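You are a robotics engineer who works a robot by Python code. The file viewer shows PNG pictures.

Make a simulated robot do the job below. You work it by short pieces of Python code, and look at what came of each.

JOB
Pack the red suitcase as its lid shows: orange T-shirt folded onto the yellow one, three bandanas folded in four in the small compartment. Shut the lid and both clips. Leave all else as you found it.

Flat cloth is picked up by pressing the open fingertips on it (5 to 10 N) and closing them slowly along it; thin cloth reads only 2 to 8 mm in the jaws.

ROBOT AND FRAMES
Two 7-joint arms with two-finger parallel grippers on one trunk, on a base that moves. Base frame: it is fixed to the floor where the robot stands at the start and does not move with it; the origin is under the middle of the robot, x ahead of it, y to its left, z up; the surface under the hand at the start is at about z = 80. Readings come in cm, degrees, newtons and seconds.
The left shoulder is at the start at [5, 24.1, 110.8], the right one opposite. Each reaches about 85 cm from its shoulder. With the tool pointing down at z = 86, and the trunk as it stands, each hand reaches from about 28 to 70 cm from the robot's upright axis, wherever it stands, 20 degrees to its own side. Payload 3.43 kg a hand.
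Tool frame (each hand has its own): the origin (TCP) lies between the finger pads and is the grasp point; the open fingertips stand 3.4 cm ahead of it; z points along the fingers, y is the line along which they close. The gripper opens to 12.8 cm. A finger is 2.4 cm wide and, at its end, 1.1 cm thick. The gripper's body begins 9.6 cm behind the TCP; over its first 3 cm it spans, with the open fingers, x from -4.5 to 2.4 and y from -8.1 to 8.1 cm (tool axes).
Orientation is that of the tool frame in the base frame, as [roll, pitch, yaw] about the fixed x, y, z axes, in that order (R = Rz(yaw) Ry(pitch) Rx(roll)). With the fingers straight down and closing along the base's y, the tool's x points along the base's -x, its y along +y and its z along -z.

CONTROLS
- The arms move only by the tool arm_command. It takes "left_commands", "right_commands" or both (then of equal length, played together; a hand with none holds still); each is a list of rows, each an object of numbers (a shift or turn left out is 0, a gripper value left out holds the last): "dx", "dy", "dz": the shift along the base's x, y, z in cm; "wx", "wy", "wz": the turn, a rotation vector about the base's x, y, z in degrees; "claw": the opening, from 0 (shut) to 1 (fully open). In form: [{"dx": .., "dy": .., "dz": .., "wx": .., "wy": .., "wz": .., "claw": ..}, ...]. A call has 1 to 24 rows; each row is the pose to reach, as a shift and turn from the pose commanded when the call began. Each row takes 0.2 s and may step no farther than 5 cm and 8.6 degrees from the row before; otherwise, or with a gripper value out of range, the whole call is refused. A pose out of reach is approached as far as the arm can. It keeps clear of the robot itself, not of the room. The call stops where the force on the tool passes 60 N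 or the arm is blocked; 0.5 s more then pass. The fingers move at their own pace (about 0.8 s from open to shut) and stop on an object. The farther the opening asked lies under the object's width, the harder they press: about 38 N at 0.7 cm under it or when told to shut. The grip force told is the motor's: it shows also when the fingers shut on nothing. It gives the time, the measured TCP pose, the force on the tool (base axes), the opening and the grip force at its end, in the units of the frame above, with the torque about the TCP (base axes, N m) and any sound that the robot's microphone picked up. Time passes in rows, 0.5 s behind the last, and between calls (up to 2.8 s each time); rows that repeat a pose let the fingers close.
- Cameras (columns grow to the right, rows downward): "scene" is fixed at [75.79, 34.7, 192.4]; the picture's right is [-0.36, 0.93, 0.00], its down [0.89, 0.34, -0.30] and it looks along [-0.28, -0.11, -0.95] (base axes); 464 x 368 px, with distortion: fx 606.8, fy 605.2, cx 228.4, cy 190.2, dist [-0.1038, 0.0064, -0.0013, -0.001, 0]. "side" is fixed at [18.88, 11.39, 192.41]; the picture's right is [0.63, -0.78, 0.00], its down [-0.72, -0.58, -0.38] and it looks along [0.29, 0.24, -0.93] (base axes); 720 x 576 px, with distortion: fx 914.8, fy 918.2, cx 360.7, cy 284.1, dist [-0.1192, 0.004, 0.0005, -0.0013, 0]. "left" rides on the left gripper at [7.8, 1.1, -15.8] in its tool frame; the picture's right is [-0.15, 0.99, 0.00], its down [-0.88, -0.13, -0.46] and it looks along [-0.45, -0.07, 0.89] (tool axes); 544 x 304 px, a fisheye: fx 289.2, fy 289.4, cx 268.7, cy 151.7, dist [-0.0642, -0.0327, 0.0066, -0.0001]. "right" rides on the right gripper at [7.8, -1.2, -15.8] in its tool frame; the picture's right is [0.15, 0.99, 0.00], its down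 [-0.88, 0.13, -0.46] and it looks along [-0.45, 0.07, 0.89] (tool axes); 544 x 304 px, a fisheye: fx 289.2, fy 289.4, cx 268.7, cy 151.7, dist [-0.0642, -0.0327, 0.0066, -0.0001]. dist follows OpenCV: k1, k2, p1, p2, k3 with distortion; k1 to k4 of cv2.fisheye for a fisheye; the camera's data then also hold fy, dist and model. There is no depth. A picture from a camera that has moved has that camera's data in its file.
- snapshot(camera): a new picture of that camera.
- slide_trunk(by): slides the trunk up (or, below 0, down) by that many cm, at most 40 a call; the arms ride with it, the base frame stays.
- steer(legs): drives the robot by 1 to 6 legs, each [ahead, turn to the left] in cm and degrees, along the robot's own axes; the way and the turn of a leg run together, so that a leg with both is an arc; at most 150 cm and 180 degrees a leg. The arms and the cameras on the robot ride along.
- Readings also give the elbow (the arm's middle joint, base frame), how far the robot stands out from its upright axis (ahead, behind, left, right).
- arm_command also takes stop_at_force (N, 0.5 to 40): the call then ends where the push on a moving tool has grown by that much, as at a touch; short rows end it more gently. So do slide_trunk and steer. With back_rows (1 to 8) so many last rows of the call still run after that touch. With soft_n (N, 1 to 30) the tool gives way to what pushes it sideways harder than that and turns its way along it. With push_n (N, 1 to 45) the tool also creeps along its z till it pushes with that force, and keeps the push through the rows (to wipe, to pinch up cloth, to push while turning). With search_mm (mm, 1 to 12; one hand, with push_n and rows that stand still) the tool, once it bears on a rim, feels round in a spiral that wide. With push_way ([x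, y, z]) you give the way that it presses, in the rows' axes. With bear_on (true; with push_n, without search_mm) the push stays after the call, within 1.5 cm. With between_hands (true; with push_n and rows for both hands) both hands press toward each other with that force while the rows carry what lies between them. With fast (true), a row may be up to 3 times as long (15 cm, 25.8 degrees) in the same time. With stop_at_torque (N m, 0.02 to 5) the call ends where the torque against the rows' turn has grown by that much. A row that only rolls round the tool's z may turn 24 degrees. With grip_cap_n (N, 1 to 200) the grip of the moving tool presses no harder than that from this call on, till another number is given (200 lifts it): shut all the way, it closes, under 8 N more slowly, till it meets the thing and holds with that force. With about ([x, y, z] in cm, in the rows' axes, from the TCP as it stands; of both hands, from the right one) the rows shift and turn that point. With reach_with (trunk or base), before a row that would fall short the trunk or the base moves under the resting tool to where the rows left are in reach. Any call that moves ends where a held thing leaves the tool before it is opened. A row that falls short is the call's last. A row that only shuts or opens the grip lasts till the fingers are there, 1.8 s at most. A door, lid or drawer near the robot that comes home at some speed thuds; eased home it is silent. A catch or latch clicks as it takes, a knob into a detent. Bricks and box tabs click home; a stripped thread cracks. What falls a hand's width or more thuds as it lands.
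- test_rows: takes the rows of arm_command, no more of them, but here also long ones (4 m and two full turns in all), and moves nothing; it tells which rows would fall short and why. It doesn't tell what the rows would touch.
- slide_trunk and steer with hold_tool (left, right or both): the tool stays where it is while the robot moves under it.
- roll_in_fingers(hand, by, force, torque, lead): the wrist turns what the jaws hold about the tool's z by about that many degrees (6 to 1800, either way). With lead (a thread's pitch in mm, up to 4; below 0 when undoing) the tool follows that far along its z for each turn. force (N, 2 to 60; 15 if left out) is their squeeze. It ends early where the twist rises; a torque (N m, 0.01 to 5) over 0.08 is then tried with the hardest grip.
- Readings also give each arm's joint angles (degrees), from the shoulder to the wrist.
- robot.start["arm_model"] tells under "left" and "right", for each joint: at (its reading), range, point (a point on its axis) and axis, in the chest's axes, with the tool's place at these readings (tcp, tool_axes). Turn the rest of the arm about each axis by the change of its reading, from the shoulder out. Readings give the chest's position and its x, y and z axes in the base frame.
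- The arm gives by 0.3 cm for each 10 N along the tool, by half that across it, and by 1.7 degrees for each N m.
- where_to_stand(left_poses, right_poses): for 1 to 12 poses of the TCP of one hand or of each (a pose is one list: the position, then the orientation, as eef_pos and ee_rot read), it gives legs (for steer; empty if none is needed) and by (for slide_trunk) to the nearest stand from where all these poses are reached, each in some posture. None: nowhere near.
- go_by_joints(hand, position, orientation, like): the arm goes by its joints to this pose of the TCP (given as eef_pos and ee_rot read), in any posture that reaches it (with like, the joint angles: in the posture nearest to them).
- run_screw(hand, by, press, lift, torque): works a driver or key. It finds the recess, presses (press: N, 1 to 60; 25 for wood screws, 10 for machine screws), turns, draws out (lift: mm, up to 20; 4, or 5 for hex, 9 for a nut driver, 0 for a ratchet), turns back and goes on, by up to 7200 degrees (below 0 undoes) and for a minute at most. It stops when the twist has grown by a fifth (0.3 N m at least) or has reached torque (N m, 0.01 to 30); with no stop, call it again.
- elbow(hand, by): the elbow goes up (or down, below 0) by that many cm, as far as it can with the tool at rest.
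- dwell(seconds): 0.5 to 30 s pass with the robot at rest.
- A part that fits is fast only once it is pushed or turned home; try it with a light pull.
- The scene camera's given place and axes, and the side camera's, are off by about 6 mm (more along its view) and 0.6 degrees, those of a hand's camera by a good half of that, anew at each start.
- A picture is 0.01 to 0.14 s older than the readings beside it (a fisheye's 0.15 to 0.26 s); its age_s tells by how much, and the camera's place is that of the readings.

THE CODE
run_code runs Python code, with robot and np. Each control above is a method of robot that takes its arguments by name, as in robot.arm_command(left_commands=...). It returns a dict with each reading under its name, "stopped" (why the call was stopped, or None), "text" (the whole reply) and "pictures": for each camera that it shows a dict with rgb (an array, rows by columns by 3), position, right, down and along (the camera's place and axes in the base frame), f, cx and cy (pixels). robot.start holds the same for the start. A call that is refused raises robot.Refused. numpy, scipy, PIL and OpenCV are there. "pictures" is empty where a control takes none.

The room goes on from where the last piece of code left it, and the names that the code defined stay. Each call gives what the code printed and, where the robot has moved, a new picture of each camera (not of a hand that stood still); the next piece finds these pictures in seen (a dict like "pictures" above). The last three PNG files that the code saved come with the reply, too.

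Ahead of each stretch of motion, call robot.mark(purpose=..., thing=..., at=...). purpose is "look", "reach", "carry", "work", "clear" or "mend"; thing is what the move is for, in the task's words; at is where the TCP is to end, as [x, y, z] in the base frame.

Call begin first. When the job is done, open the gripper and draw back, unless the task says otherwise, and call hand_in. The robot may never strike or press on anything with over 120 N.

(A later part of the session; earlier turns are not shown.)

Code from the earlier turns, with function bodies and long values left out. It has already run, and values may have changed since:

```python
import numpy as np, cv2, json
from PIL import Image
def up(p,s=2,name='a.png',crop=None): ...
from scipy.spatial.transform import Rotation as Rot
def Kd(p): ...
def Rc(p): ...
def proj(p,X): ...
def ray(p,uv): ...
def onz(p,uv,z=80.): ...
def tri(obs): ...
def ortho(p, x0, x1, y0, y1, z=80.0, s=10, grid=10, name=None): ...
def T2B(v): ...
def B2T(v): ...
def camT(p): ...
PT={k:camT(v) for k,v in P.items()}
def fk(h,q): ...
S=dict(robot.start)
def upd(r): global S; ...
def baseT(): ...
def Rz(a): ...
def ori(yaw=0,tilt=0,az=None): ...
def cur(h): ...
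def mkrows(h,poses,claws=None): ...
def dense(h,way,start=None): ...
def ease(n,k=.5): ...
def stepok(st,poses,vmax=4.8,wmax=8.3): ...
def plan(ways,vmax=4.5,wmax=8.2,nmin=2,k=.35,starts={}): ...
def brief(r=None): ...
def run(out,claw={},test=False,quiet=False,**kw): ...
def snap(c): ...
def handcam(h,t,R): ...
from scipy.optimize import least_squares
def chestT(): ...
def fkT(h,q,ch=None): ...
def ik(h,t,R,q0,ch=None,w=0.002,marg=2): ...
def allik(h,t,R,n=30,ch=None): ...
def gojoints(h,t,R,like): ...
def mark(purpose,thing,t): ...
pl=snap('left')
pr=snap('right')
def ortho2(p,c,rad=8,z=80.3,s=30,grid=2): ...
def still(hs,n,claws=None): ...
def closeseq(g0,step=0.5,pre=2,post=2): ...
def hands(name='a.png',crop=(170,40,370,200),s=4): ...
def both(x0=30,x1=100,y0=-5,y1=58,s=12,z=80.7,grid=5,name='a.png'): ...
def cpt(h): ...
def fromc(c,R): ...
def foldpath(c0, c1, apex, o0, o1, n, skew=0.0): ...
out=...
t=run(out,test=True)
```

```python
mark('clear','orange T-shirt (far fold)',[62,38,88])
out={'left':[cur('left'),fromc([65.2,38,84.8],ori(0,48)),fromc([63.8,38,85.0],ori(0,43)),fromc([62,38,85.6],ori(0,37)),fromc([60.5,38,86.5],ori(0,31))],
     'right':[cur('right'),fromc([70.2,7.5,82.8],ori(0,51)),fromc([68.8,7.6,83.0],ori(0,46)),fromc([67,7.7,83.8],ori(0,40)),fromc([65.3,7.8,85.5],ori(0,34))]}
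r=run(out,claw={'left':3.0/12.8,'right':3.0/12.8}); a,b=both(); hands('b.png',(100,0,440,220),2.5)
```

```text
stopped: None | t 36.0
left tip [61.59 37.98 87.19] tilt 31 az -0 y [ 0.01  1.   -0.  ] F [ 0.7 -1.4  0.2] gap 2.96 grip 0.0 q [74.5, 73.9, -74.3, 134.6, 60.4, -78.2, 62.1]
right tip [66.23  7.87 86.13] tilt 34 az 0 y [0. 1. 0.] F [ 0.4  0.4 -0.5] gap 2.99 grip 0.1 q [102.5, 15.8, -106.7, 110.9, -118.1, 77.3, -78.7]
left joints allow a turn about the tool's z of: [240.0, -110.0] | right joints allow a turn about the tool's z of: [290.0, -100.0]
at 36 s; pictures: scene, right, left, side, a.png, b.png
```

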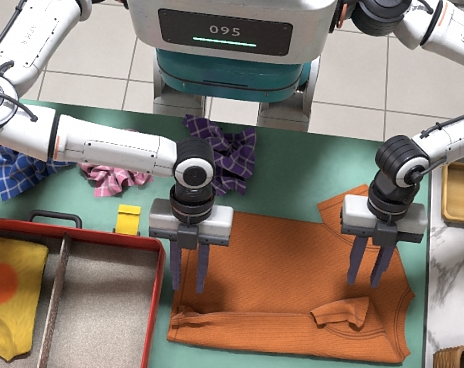

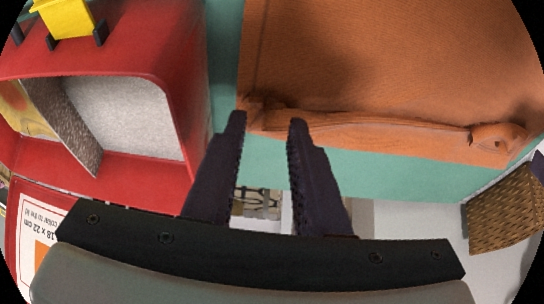

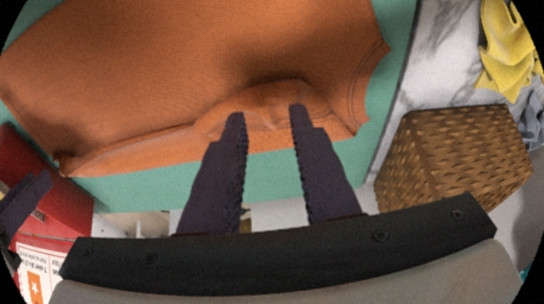

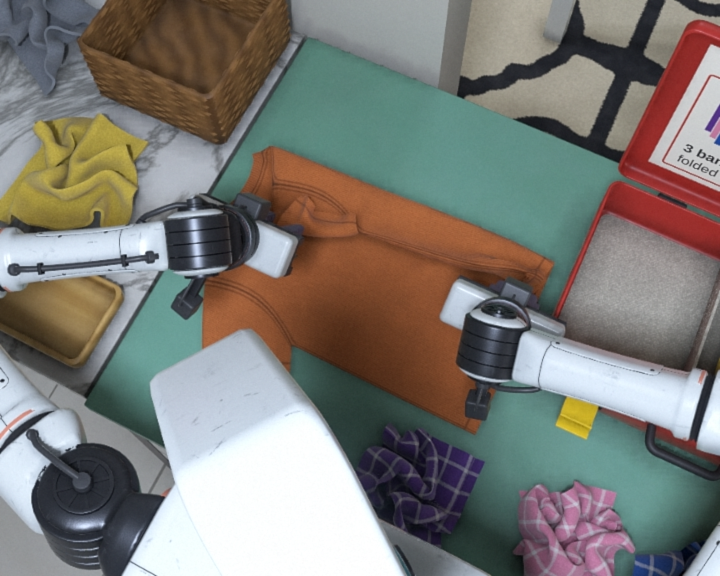

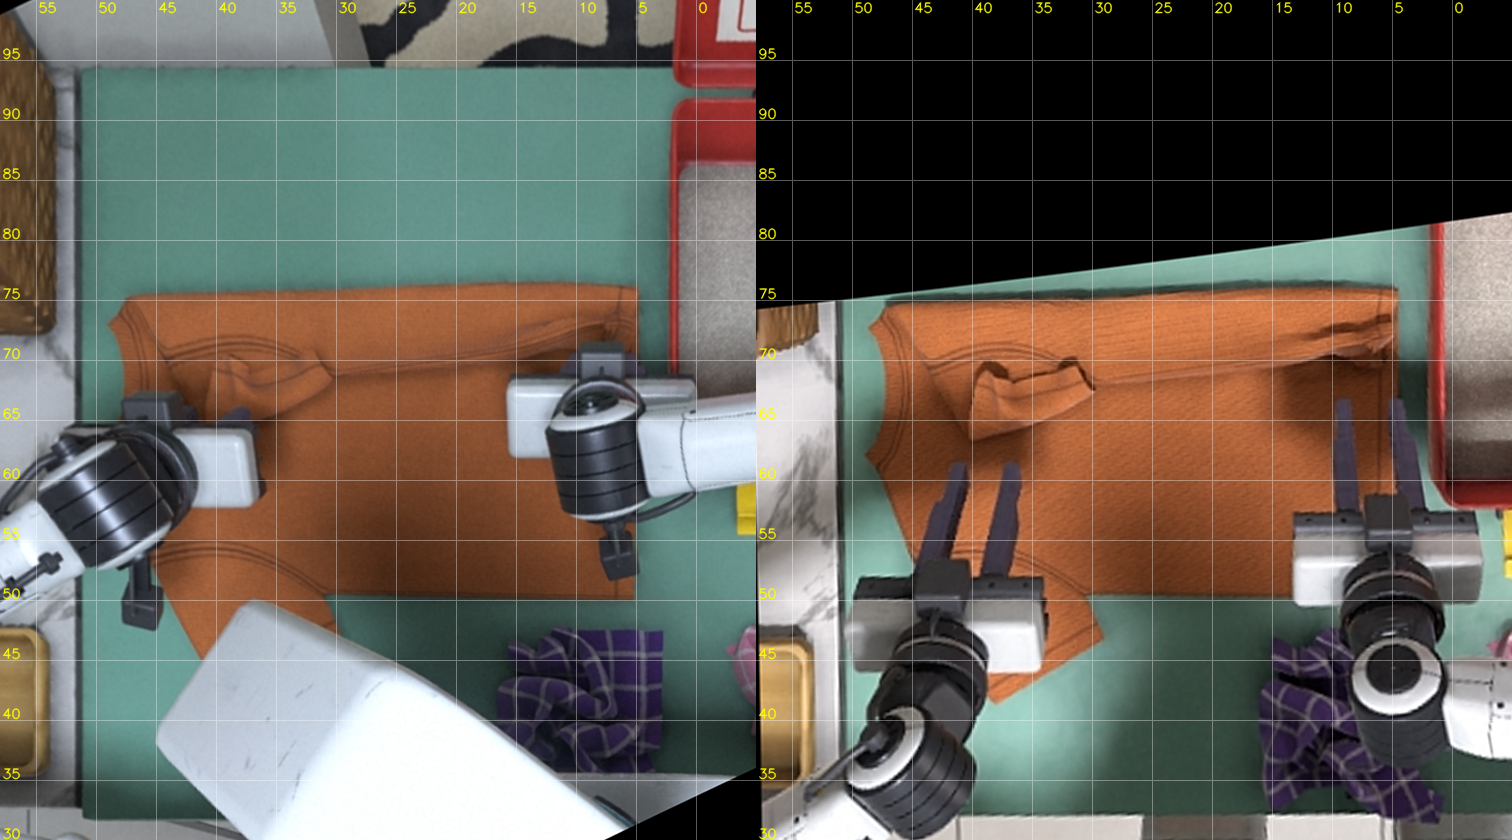

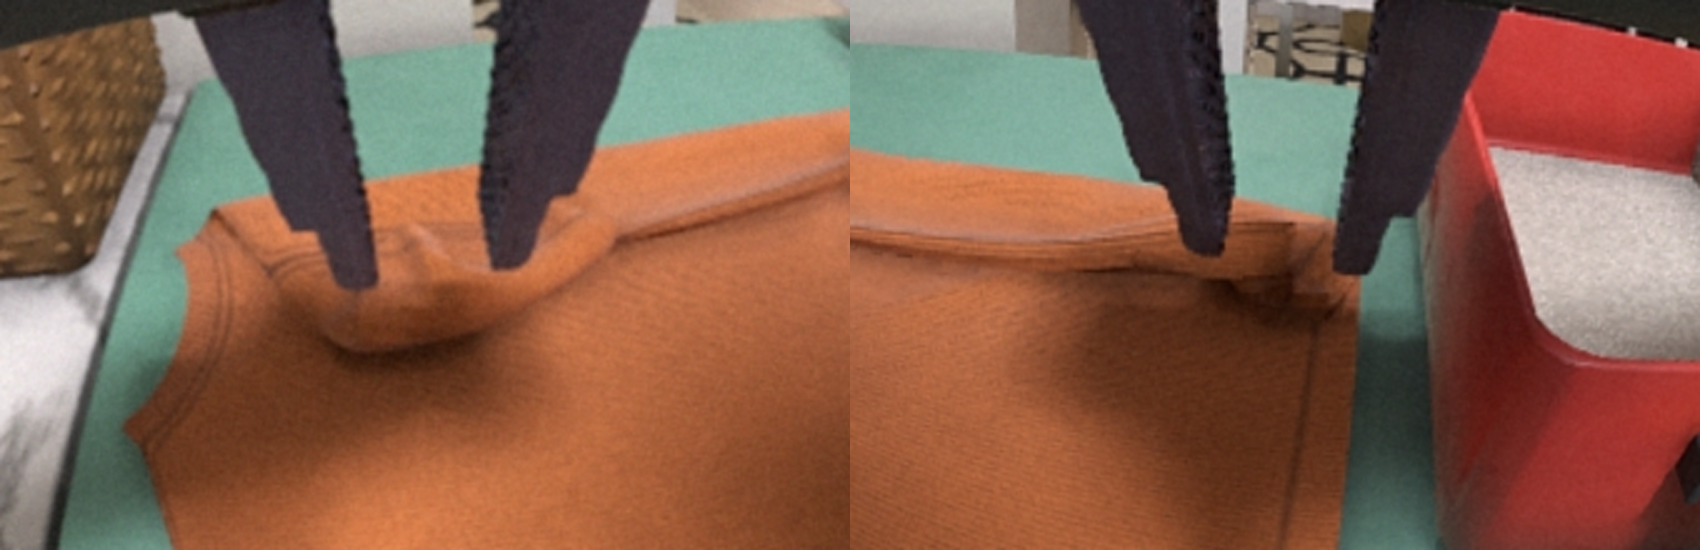

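```python
def avg(c,n=4):
    ps=[snap(c) for i in range(n)]; p=dict(ps[0]); p['rgb']=np.mean([q['rgb'].astype(float) for q in ps],0).round().astype(np.uint8); return p
def enh(im,g=0.75): return (255*(im/255.)**g).astype(np.uint8)
A,B,L,Rr=avg('side'),avg('scene'),avg('left'),avg('right')
Image.fromarray(enh(np.hstack([ortho(p,58,78,26,48,z=81.5,s=24,grid=2) for p in(A,B,L)]))).save('a.png')
Image.fromarray(enh(np.hstack([ortho(p,62,80,2,22,z=81.5,s=24,grid=2) for p in(A,B,Rr)]))).save('b.png')
up(enh(np.rot90(Rr['rgb'],2)),8,'c.png',(0,130,130,220))
```

```text
at 36 s; pictures: a.png, b.png, c.png
```

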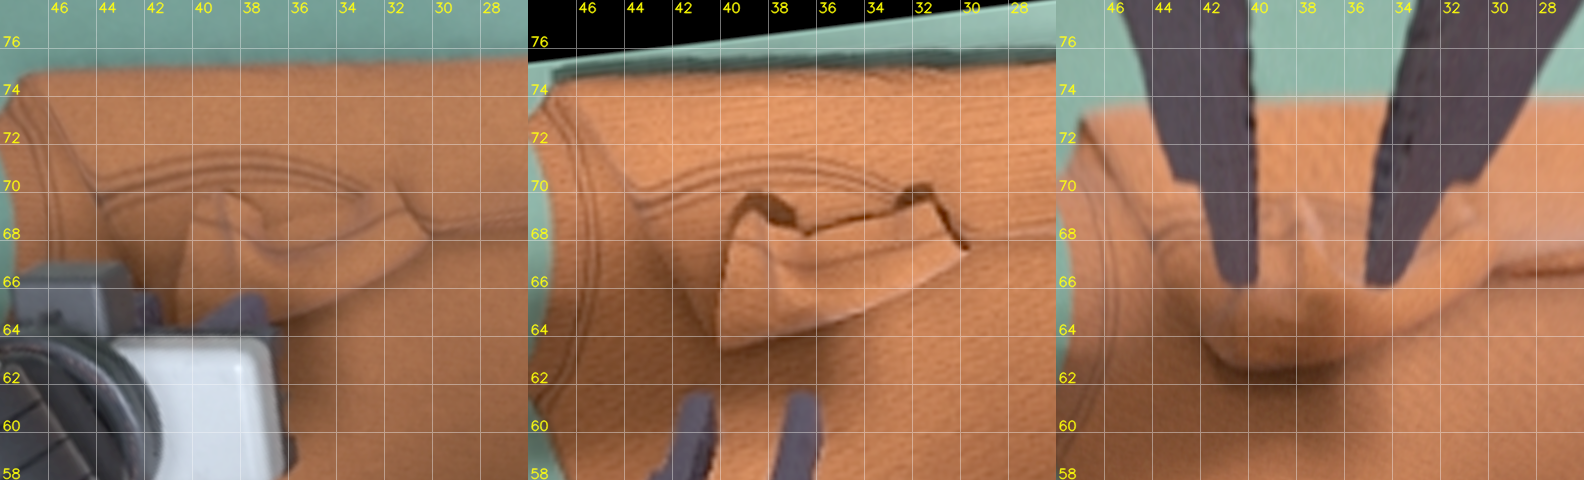

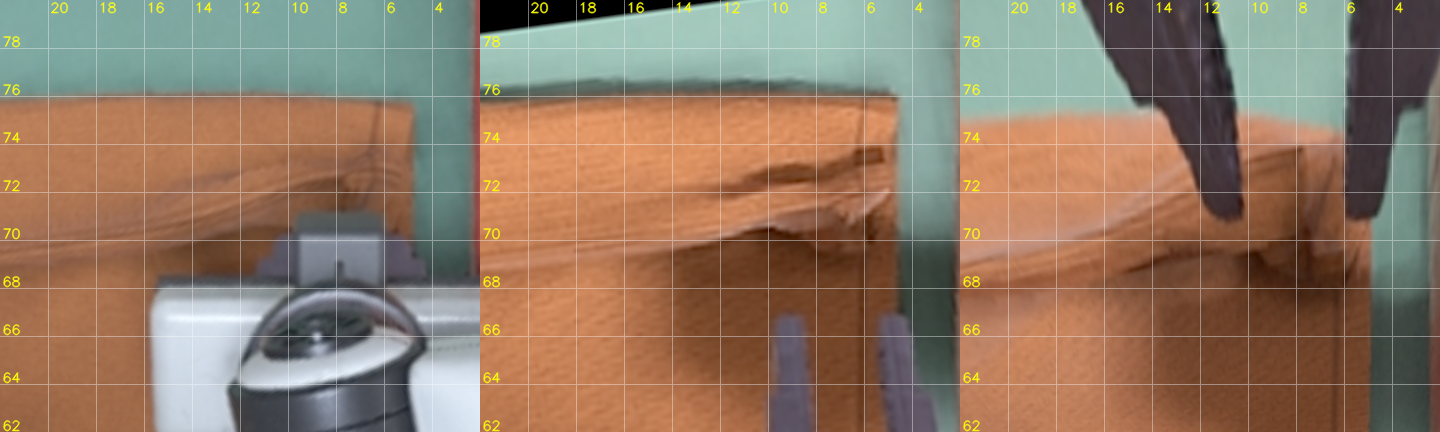

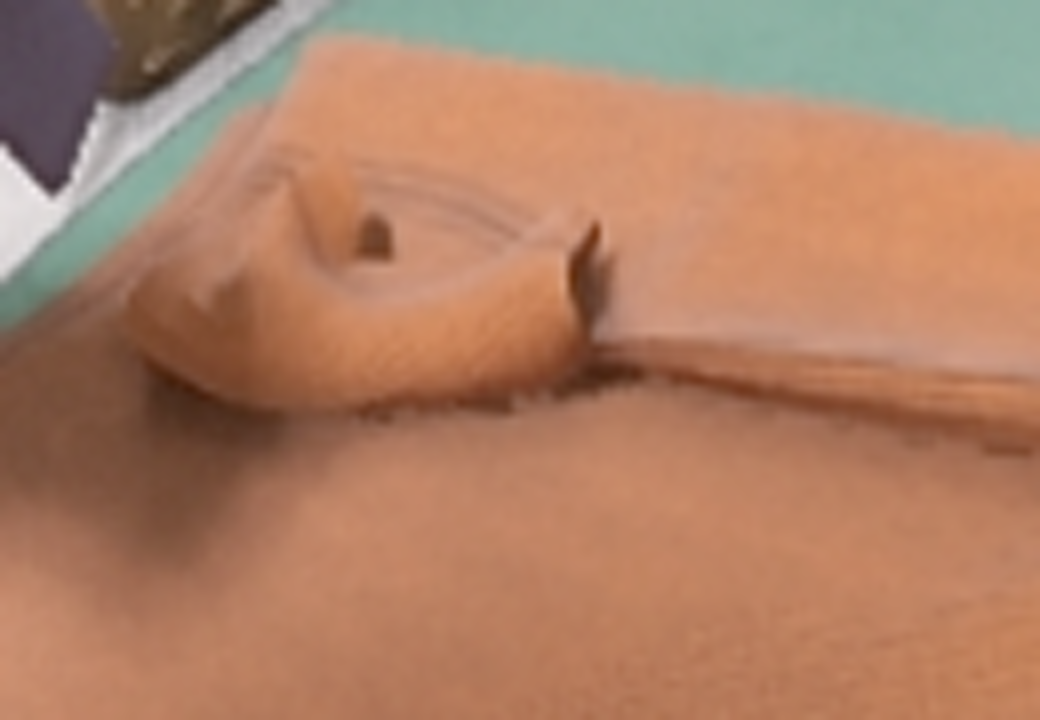

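```python
mark('mend','orange T-shirt (smooth curled sleeve and hem)',[58,36.5,84])
o1=plan({'left':[fromc([70,36.6,85],ori(0,24)),fromc([71.2,36.5,81.3],ori(0,20))],'right':[fromc([72.8,7.9,84.6],ori(0,22)),fromc([73.8,7.9,81.5],ori(0,18))]},vmax=3)
o2=plan({'left':[fromc([65,36.5,80.9],ori(0,20)),fromc([58.5,36.5,80.8],ori(0,18)),fromc([56,36.8,84],ori(0,12))],'right':[fromc([70,7.9,81.0],ori(0,18)),fromc([67,7.9,80.8],ori(0,18)),fromc([65.2,7.9,84],ori(0,14))]},vmax=1.6,starts={h:o1[h][-1] for h in o1})
out={h:o1[h]+o2[h] for h in o1}; print(len(out['left']))
t=run(out,test=True)
if 'every row' in t['text']:
    r=run(out); a,b=both(); hands('b.png',(100,0,440,220),2.5)
```

```text
19
19 rows: every row is in reach
stopped: None | t 40.3
left tip [57.11 36.79 84.31] tilt 12 az -0 y [-0.  1. -0.] F [-0.6 -1.9 -1. ] gap 2.96 grip 0.1 q [76.1, 66.8, -74.5, 126.8, 76.9, -89.1, 59.3]
right tip [66.37  7.84 84.39] tilt 14 az -0 y [0. 1. 0.] F [-0.9 -0.9 -1.2] gap 2.99 grip 0.1 q [98.9, 14.6, -101.3, 92.4, -95.9, 77.6, -101.2]
left joints allow a turn about the tool's z of: [230.0, -110.0] | right joints allow a turn about the tool's z of: [290.0, -70.0]
at 40 s; pictures: scene, right, left, side, a.png, b.png
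```

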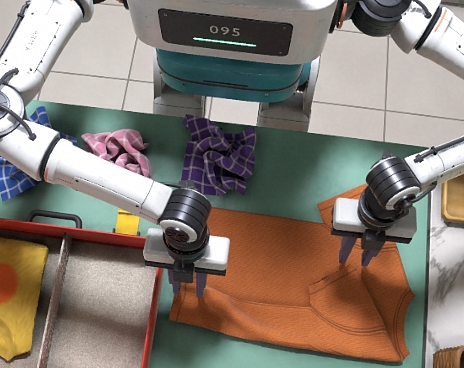

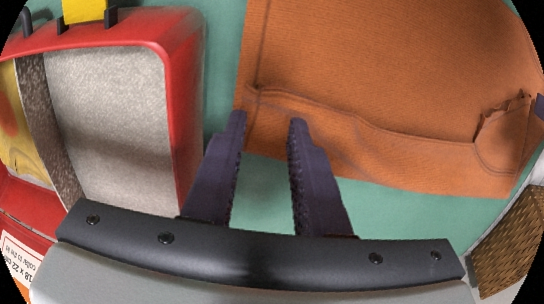

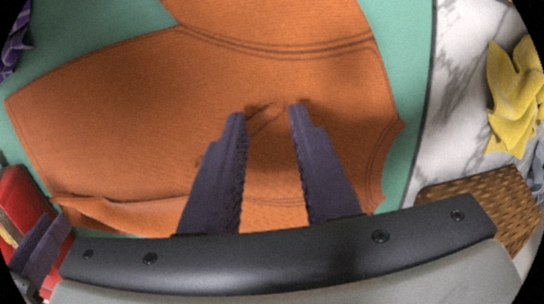

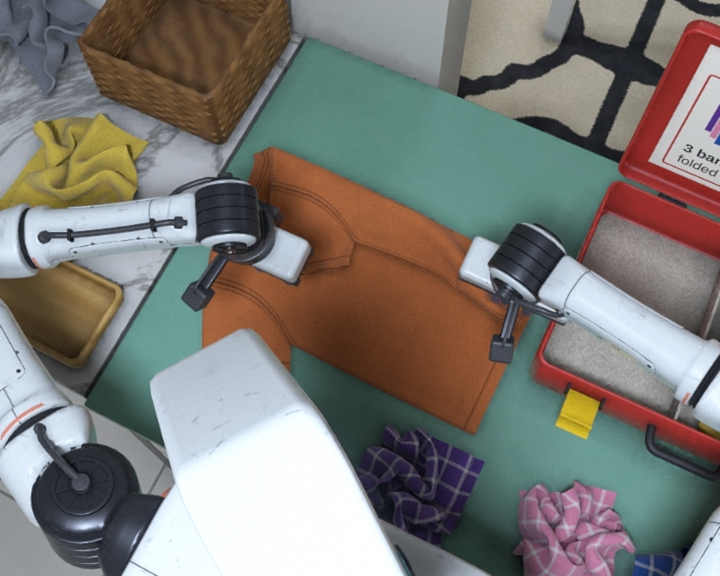

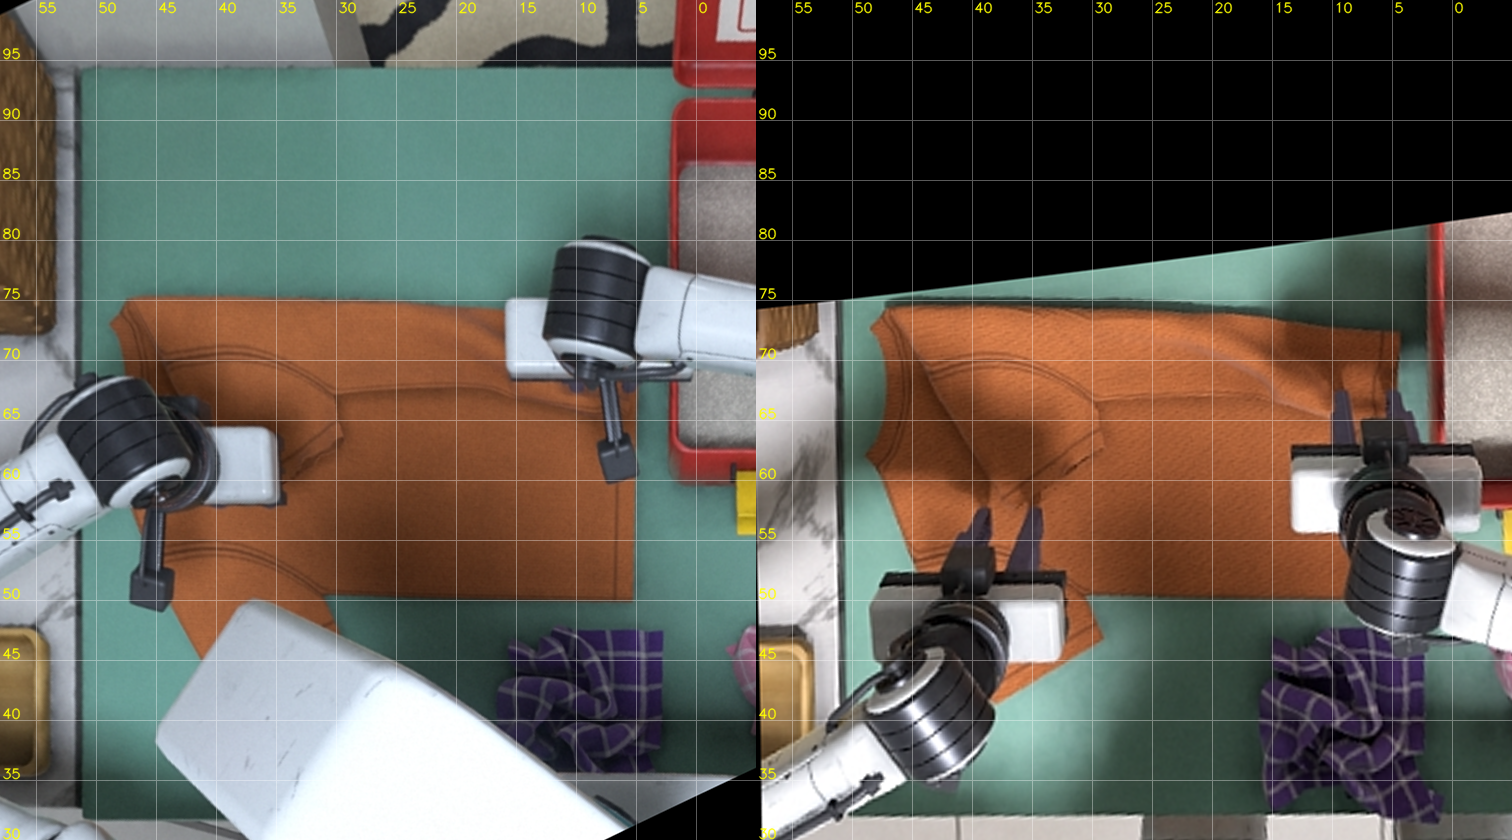

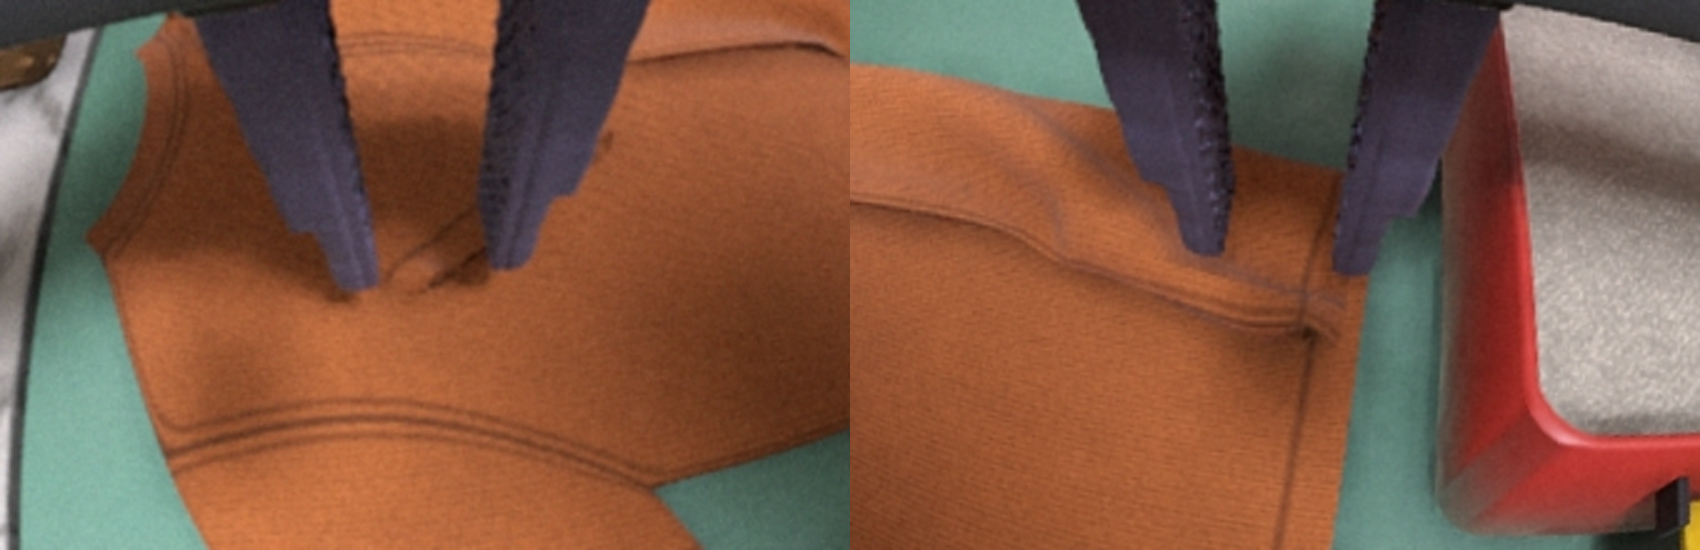

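```python
ql=S['left_joint angles']; qr=S['right_joint angles']
for t,o in [([66,7,80.6],ori(90,0)),([66,7,80.6],ori(-90,0)),([72,7,83],ori(90,0)),([52,7,80.3],ori(90,0)),([52,7,80.3],ori(-90,0)),([63,7,82],ori(90,25,180)),([63,7,82],ori(-90,25,180))]:
    q,e=ik('right',np.array(t,float),o,qr); print('R',t,q.round(0),round(e,2))
for t,o in [([43.5,38,80.3],ori(-90,0)),([43.5,38,80.3],ori(-90,12)),([43.5,38,80.3],ori(-90,20)),([72,38,83],ori(-90,20,180)),([72,38,83],ori(-90,25,180))]:
    q,e=ik('left',np.array(t,float),o,ql); print('L',t,q.round(0),round(e,2))
for y in (90,-90):
    run(plan({'left':[([44,38,85],ori(-90,12))],'right':[([66,7.2,85],ori(y,0))]}),test=True)
```

```text
R [66, 7, 80.6] [ 112.    8. -125.  102.  -90.   55. -170.] 8.55
R [66, 7, 80.6] [  94.   11. -101.   76.  -84.   80.  -26.] 0.0
R [72, 7, 83] [ 116.    6. -129.   98.  -90.   50. -170.] 11.38
R [52, 7, 80.3] [ 101.   16. -107.  115.  -90.   74. -170.] 2.31
R [52, 7, 80.3] [  96.   18. -103.  110.  -88.   78.    1.] 0.0
R [63, 7, 82] [  81.   14.  -81.   92.  -90.   99. -170.] 14.32
R [63, 7, 82] [ 88.  -1. -96.  43. -69. 102. -46.] 0.0
L [43.5, 38, 80.3] [ 72.  79. -81. 142.  82. -88. -27.] 0.15
L [43.5, 38, 80.3] [ 70.  90. -81. 139.  90. -74. -42.] 0.0
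L [43.5, 38, 80.3] [ 72.  96. -85. 135.  98. -67. -54.] 0.0
L [72, 38, 83] [  86.   14.  -78.   21.   81. -110.  -83.] 0.02
L [72, 38, 83] [  86.    8.  -78.    8.   78. -111.  -90.] 1.27
14 rows: right hand would fall short: row 10, 11, 12, 13, 14 (row 10: joint 7 at its end (1 is at the shoulder); short by 0.1 cm and 7.0 degrees; another posture of the arm reaches the last pose; with reach_with the robot looks for a place from which the rows are in reach)
13 rows: every row is in reach
at 40 s; pictures: scene, side
```

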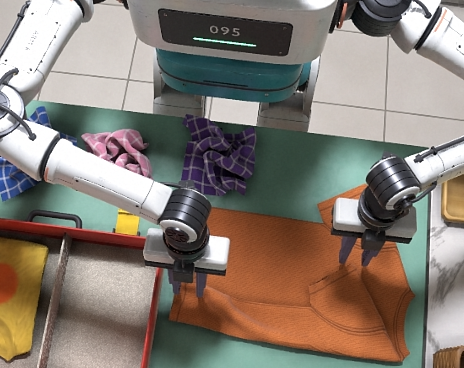

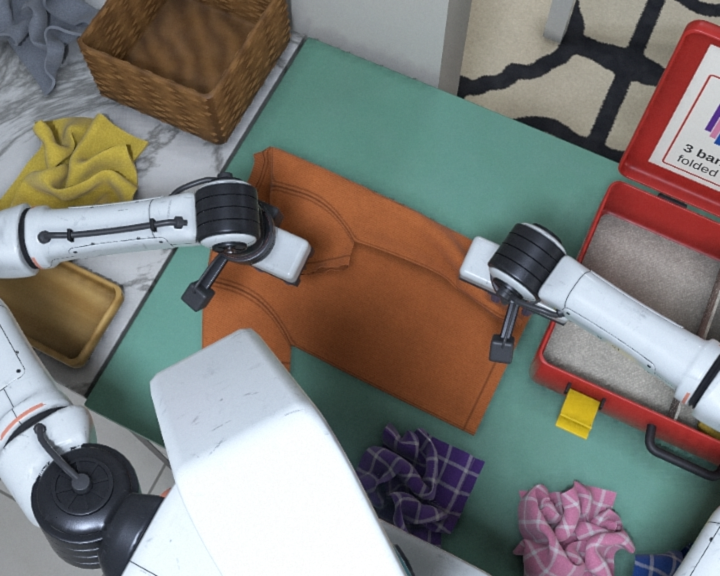

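```python
out=plan({'left':[([44,38,85],ori(-90,12))],'right':[([66,7.2,85],ori(-90,0))]})
r=run(out,claw={'left':3.0/12.8,'right':3.6/12.8})
A,B,L,Rr=avg('side'),avg('scene'),avg('left'),avg('right')
Image.fromarray(enh(np.hstack([ortho(p,58,80,2,22,z=81.0,s=24,grid=2) for p in(A,B,Rr)]))).save('b.png')
Image.fromarray(enh(np.hstack([ortho(p,36,56,28,48,z=80.25,s=24,grid=2) for p in(B,L)]))).save('a.png')
up(enh(Rr['rgb']),5,'c.png',(140,0,420,170))
```

```text
stopped: None | t 43.4
left tip [44.06 38.04 84.94] tilt 12 az -90 y [ 1. -0. -0.] F [-0.9 -0.7 -1.2] gap 2.96 grip 0.1 q [71.1, 90.2, -69.9, 138.6, 98.9, -81.8, -41.8]
right tip [66.    7.26 84.95] tilt 0 az 161 y [ 1.   -0.   -0.01] F [ 0.2 -1.6 -0.5] gap 3.59 grip 0.0 q [96.7, 11.4, -97.9, 76.0, -81.7, 85.2, -26.4]
left joints allow a turn about the tool's z of: [130.0, -210.0] | right joints allow a turn about the tool's z of: [200.0, -140.0]
at 43 s; pictures: scene, right, left, side, b.png, a.png, c.png
```

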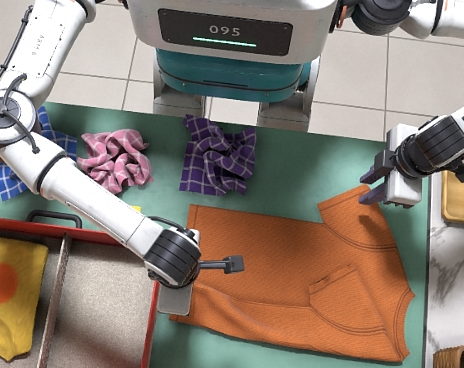

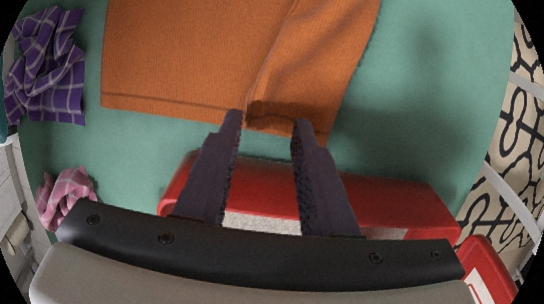

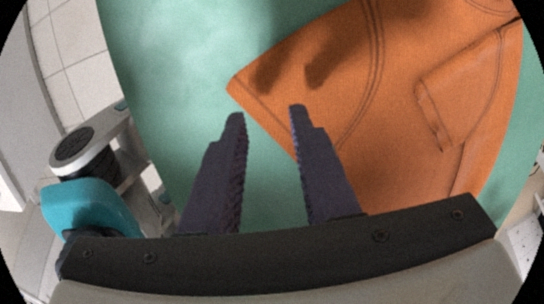

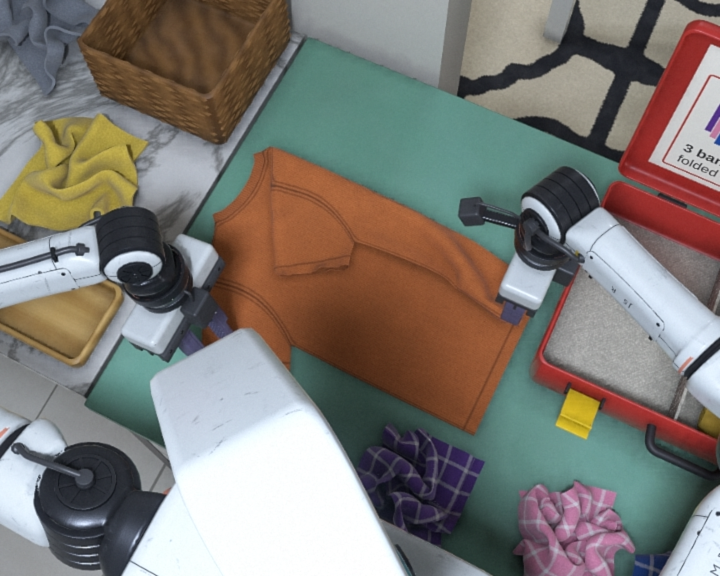

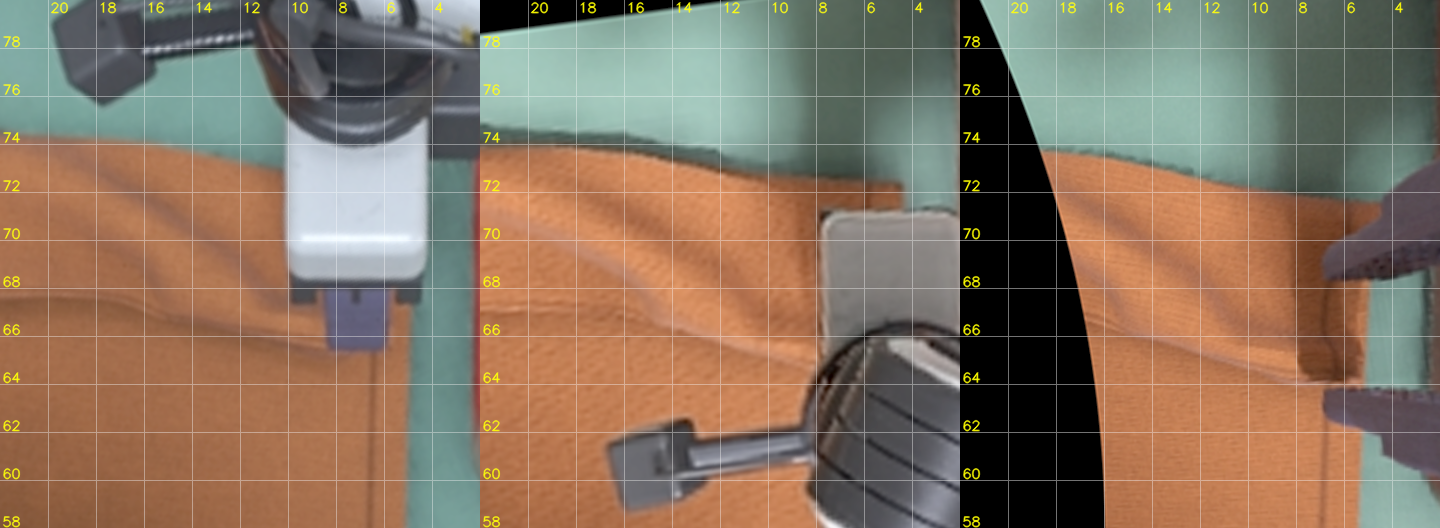

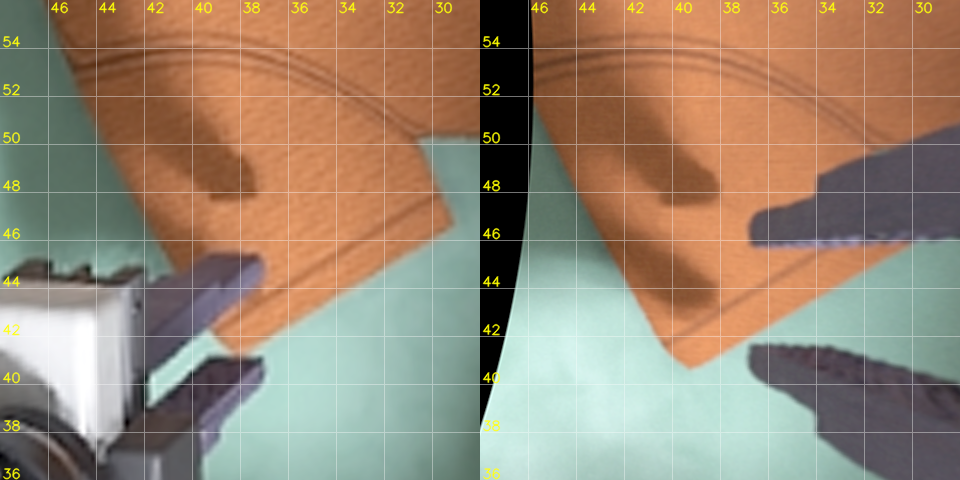

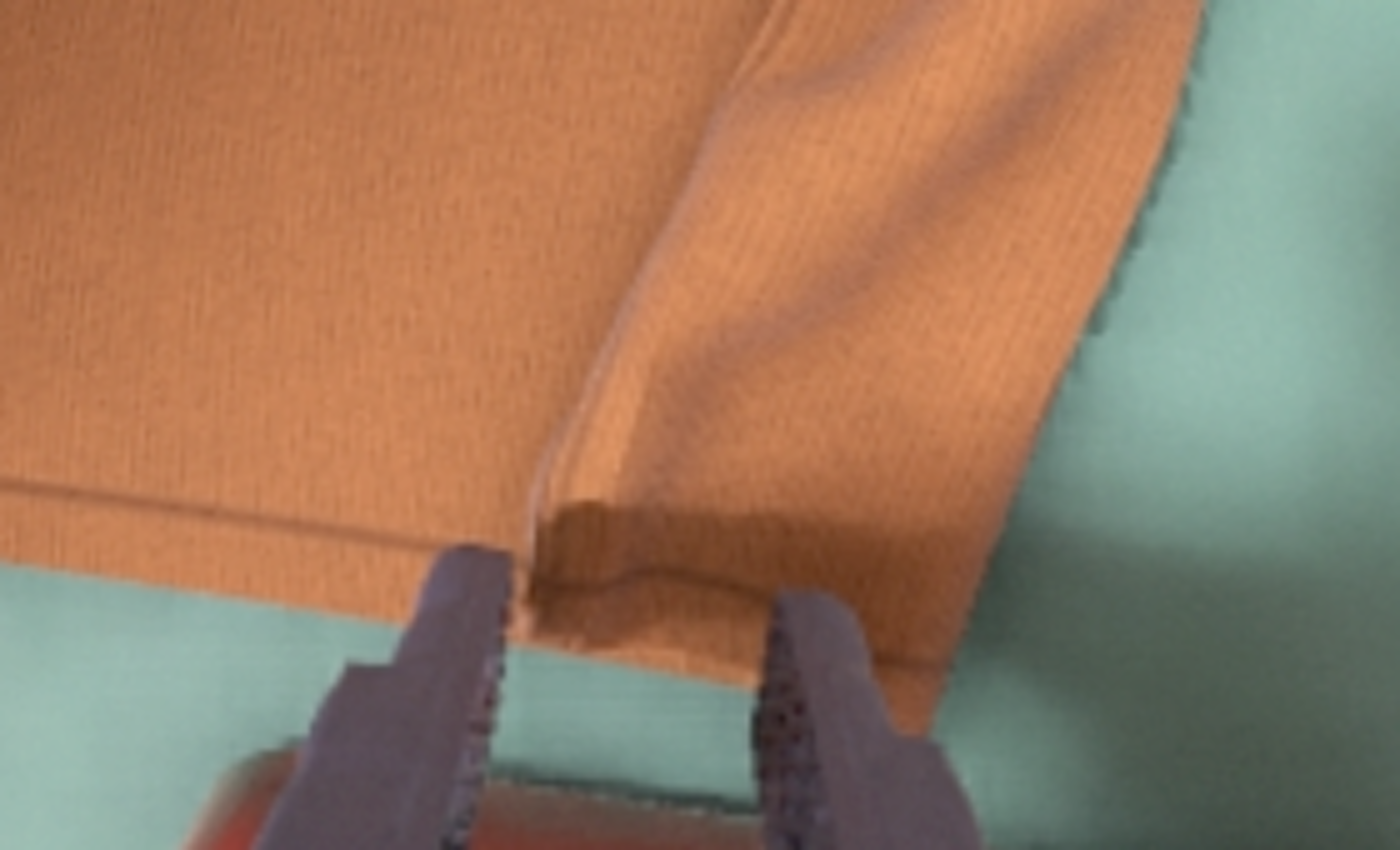

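```python
def tippts(h):
    t,R=cur(h); g=S[h+'_finger_gap']/2
    return np.array([t+R@[x,y,0] for x in(1.2,-1.2) for y in(-g-1.1,-g,g,g+1.1)])
def over(p,pts,crop,s=8,col=(0,255,0)):
    im=cv2.resize(enh(p['rgb'])[crop[1]:crop[3],crop[0]:crop[2]],None,fx=s,fy=s,interpolation=cv2.INTER_CUBIC)
    for u,v in proj(p,pts): cv2.drawMarker(im,(int((u-crop[0]+.5)*s),int((v-crop[1]+.5)*s)),col,cv2.MARKER_CROSS,9,1)
    return im
Image.fromarray(np.hstack([over(L,tippts('left'),(215,85,325,150),7),over(Rr,tippts('right'),(215,85,325,150),7)])).save('a.png')
u=proj(B,cur('left')[0])[0].astype(int); v=proj(A,cur('right')[0])[0].astype(int); w=proj(A,cur('left')[0])[0].astype(int)
Image.fromarray(np.hstack([over(B,tippts('left'),(u[0]-25,u[1]-25,u[0]+25,u[1]+25),10),over(A,tippts('right'),(v[0]-25,v[1]-25,v[0]+25,v[1]+25),10),over(A,tippts('left'),(w[0]-25,w[1]-25,w[0]+25,w[1]+25),10)])).save('b.png')
```

```text
at 43 s; pictures: a.png, b.png
```

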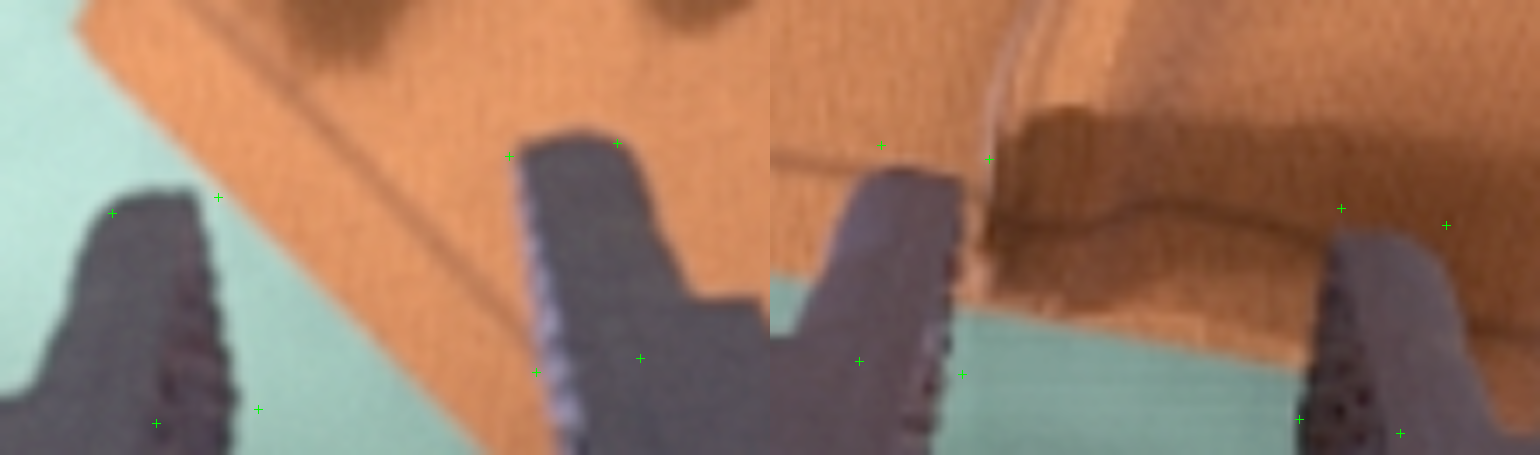

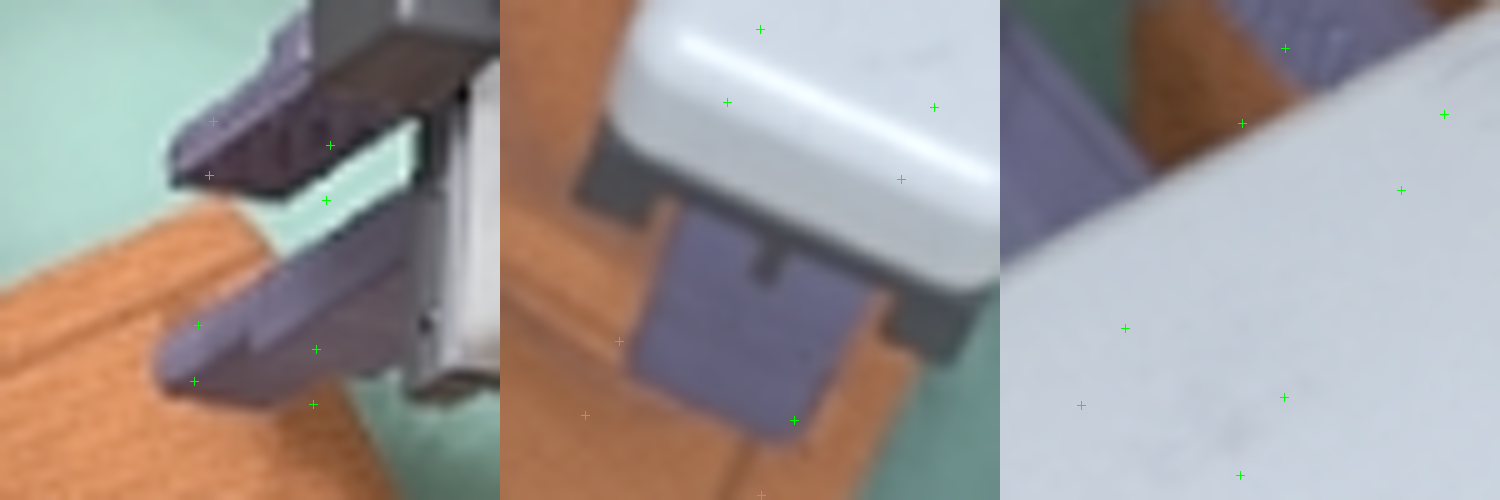

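```python
def sub(p,uv,win=4):
    im=p['rgb'].astype(np.float32); g=(im[...,0]-im[...,1])/(im.sum(2)+30)*300; g=cv2.GaussianBlur(g,(0,0),.7)
    c=cv2.cornerSubPix(g,np.array([[uv]],np.float32),(win,win),(-1,-1),(3,40,.01))[0,0]
    return c if np.linalg.norm(c-uv)<2.5 else np.array(uv,float)
def bg(u,v,s): return ((u+.5)/s-.5,(v+.5)/s-.5)
F={'hemN':[('scene',PT['scene'],bg(571,607,3)),('side',PT['side'],bg(947,875,2)),('right',PT['right'],bg(845,362,2.5)),('left',PT['left'],bg(417,460,2.5))],
 'slN1':[('scene',PT['scene'],bg(958,599,3)),('right',PT['right'],bg(1160,298,2.5)),('left',PT['left'],bg(784,264,2.5))],
 'nkN':[('scene',PT['scene'],bg(1256,867,3)),('side',PT['side'],bg(407,441,2))],
 'nkF':[('scene',PT['scene'],bg(1250,1039,3)),('side',PT['side'],bg(483,319,2))],
 'pur':[('scene',PT['scene'],bg(538,572,3)),('side',PT['side'],bg(968,922,2)),('right',PT['right'],bg(803,332,2.5)),('right',Rr,(85,124))],
 'hemF':[('side',PT['side'],bg(1137,442,2)),('right',pr,(244,101))],
 'slF1':[('side',PT['side'],bg(834,262,2)),('left',pl,(156,75))],
 'pitF':[('side',PT['side'],bg(797,293,2)),('left',pl,(161,28))],
 'hemN2':[('side',A,(475,433)),('scene',B,(189.5,205)),('right',Rr,(101,106))],
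 'slN2':[('scene',B,(366,184)),('left',L,(226,88))],
}
obs=[(n,c,p,sub(p,np.array(uv,float))) for n,l in F.items() for c,p,uv in l]
tl=tippts('left'); tr=tippts('right')
known=[('left',L,tl[1],np.array(bg(198,190,7))+[215,85]),('left',L,tl[2],np.array(bg(515,147,7))+[215,85]),
       ('right',Rr,tr[1],np.array(bg(963-770,180,7))+[215,85]),('right',Rr,tr[2],np.array(bg(1333-770,232,7))+[215,85]),
       ('scene',B,tl[5],np.array(bg(170,184,10))+u-25),('scene',B,tl[1],np.array(bg(283,203,10))+u-25)]
cams=['scene','side','left','right']; names=list(F)
def corr(p,x):
    q=dict(p); Rm=Rc(p); Rn=Rot.from_rotvec(np.radians(x[:3])).as_matrix()@Rm
    q['right'],q['down'],q['along']=Rn; q['position']=np.array(p['position'])+x[3:]@Rm; return q
def res(x):
    C={c:x[6*i:6*i+6] for i,c in enumerate(cams)}; X={n:np.r_[x[24+2*i:26+2*i],80.2] for i,n in enumerate(names)}; r=[]
    for n,c,p,uv in obs: r+=list((proj(corr(p,C[c]),X[n])[0]-uv)/0.8)
    for c,p,Xk,uv in known: r+=list((proj(corr(p,C[c]),Xk)[0]-uv)/0.7)
    for c in cams: r+=list(C[c]/np.array([.6,.6,.6,.6,.6,1.]if c in('scene','side') else [.35]*6))
    return np.array(r)
x0=np.r_[np.zeros(24),np.concatenate([onz(F[n][0][1],F[n][0][2],80.2)[:2] for n in names])]
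s=least_squares(res,x0,loss='soft_l1'); CAL={c:s.x[6*i:6*i+6] for i,c in enumerate(cams)}
for c in cams: print(c,CAL[c].round(2))
for i,n in enumerate(names): print(n,s.x[24+2*i:26+2*i].round(2))
print(res(s.x)[:2*(len(obs)+len(known))].reshape(-1,2).round(1).tolist())
def snap(c):
    r=robot.snapshot(camera=c); return corr(camT(r['pictures'][c]),CAL[c])
A,B,L,Rr=avg('side'),avg('scene'),avg('left'),avg('right')
Image.fromarray(enh(np.hstack([ortho(p,46,80,2,22,z=80.6,s=22,grid=2) for p in(A,B,Rr)]))).save('b.png')
Image.fromarray(enh(np.hstack([ortho(p,36,78,26,52,z=80.25,s=20,grid=2) for p in(A,B,L)]))).save('a.png')
```

```text
scene [-0.18 -0.37 -0.51  0.03 -0.01  0.02]
side [ 0.23  0.05 -0.26 -0.3   0.05  0.08]
left [ 0.07 -0.46  0.11 -0.05 -0.06  0.85]
right [ 0.26 -0.06  0.45  0.19 -0.33  0.22]
hemN [48.95  5.51]
slN1 [45.11 30.06]
nkN [60.37 50.32]
nkF [71.04 50.26]
pur [46.75  3.01]
hemF [82.15  5.28]
slF1 [86.03 29.83]
pitF [82.38 31.53]
hemN2 [49.31  5.54]
slN2 [40.84 38.98]
[[-0.1, -0.0], [-0.1, 0.1], [0.1, -0.0], [-0.1, 0.3], [-0.5, -1.1], [-0.7, 0.7], [0.8, -0.2], [0.2, 0.2], [0.1, 0.2], [-0.2, 0.1], [-0.2, -0.0], [0.1, 0.2], [-0.3, 0.1], [0.8, -0.0], [0.0, 1.2], [0.7, -0.3], [0.3, -0.3], [0.8, 0.6], [0.5, -0.1], [-0.7, -0.2], [-0.3, 0.2], [-0.1, -0.5], [0.2, -0.1], [-0.3, 0.4], [1.2, -0.2], [0.1, 0.3], [0.5, -0.3], [-2.2, -0.0], [1.0, -0.4], [-1.8, -0.4], [-0.6, -0.1], [0.1, 0.6]]
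at 43 s; pictures: b.png, a.png
```

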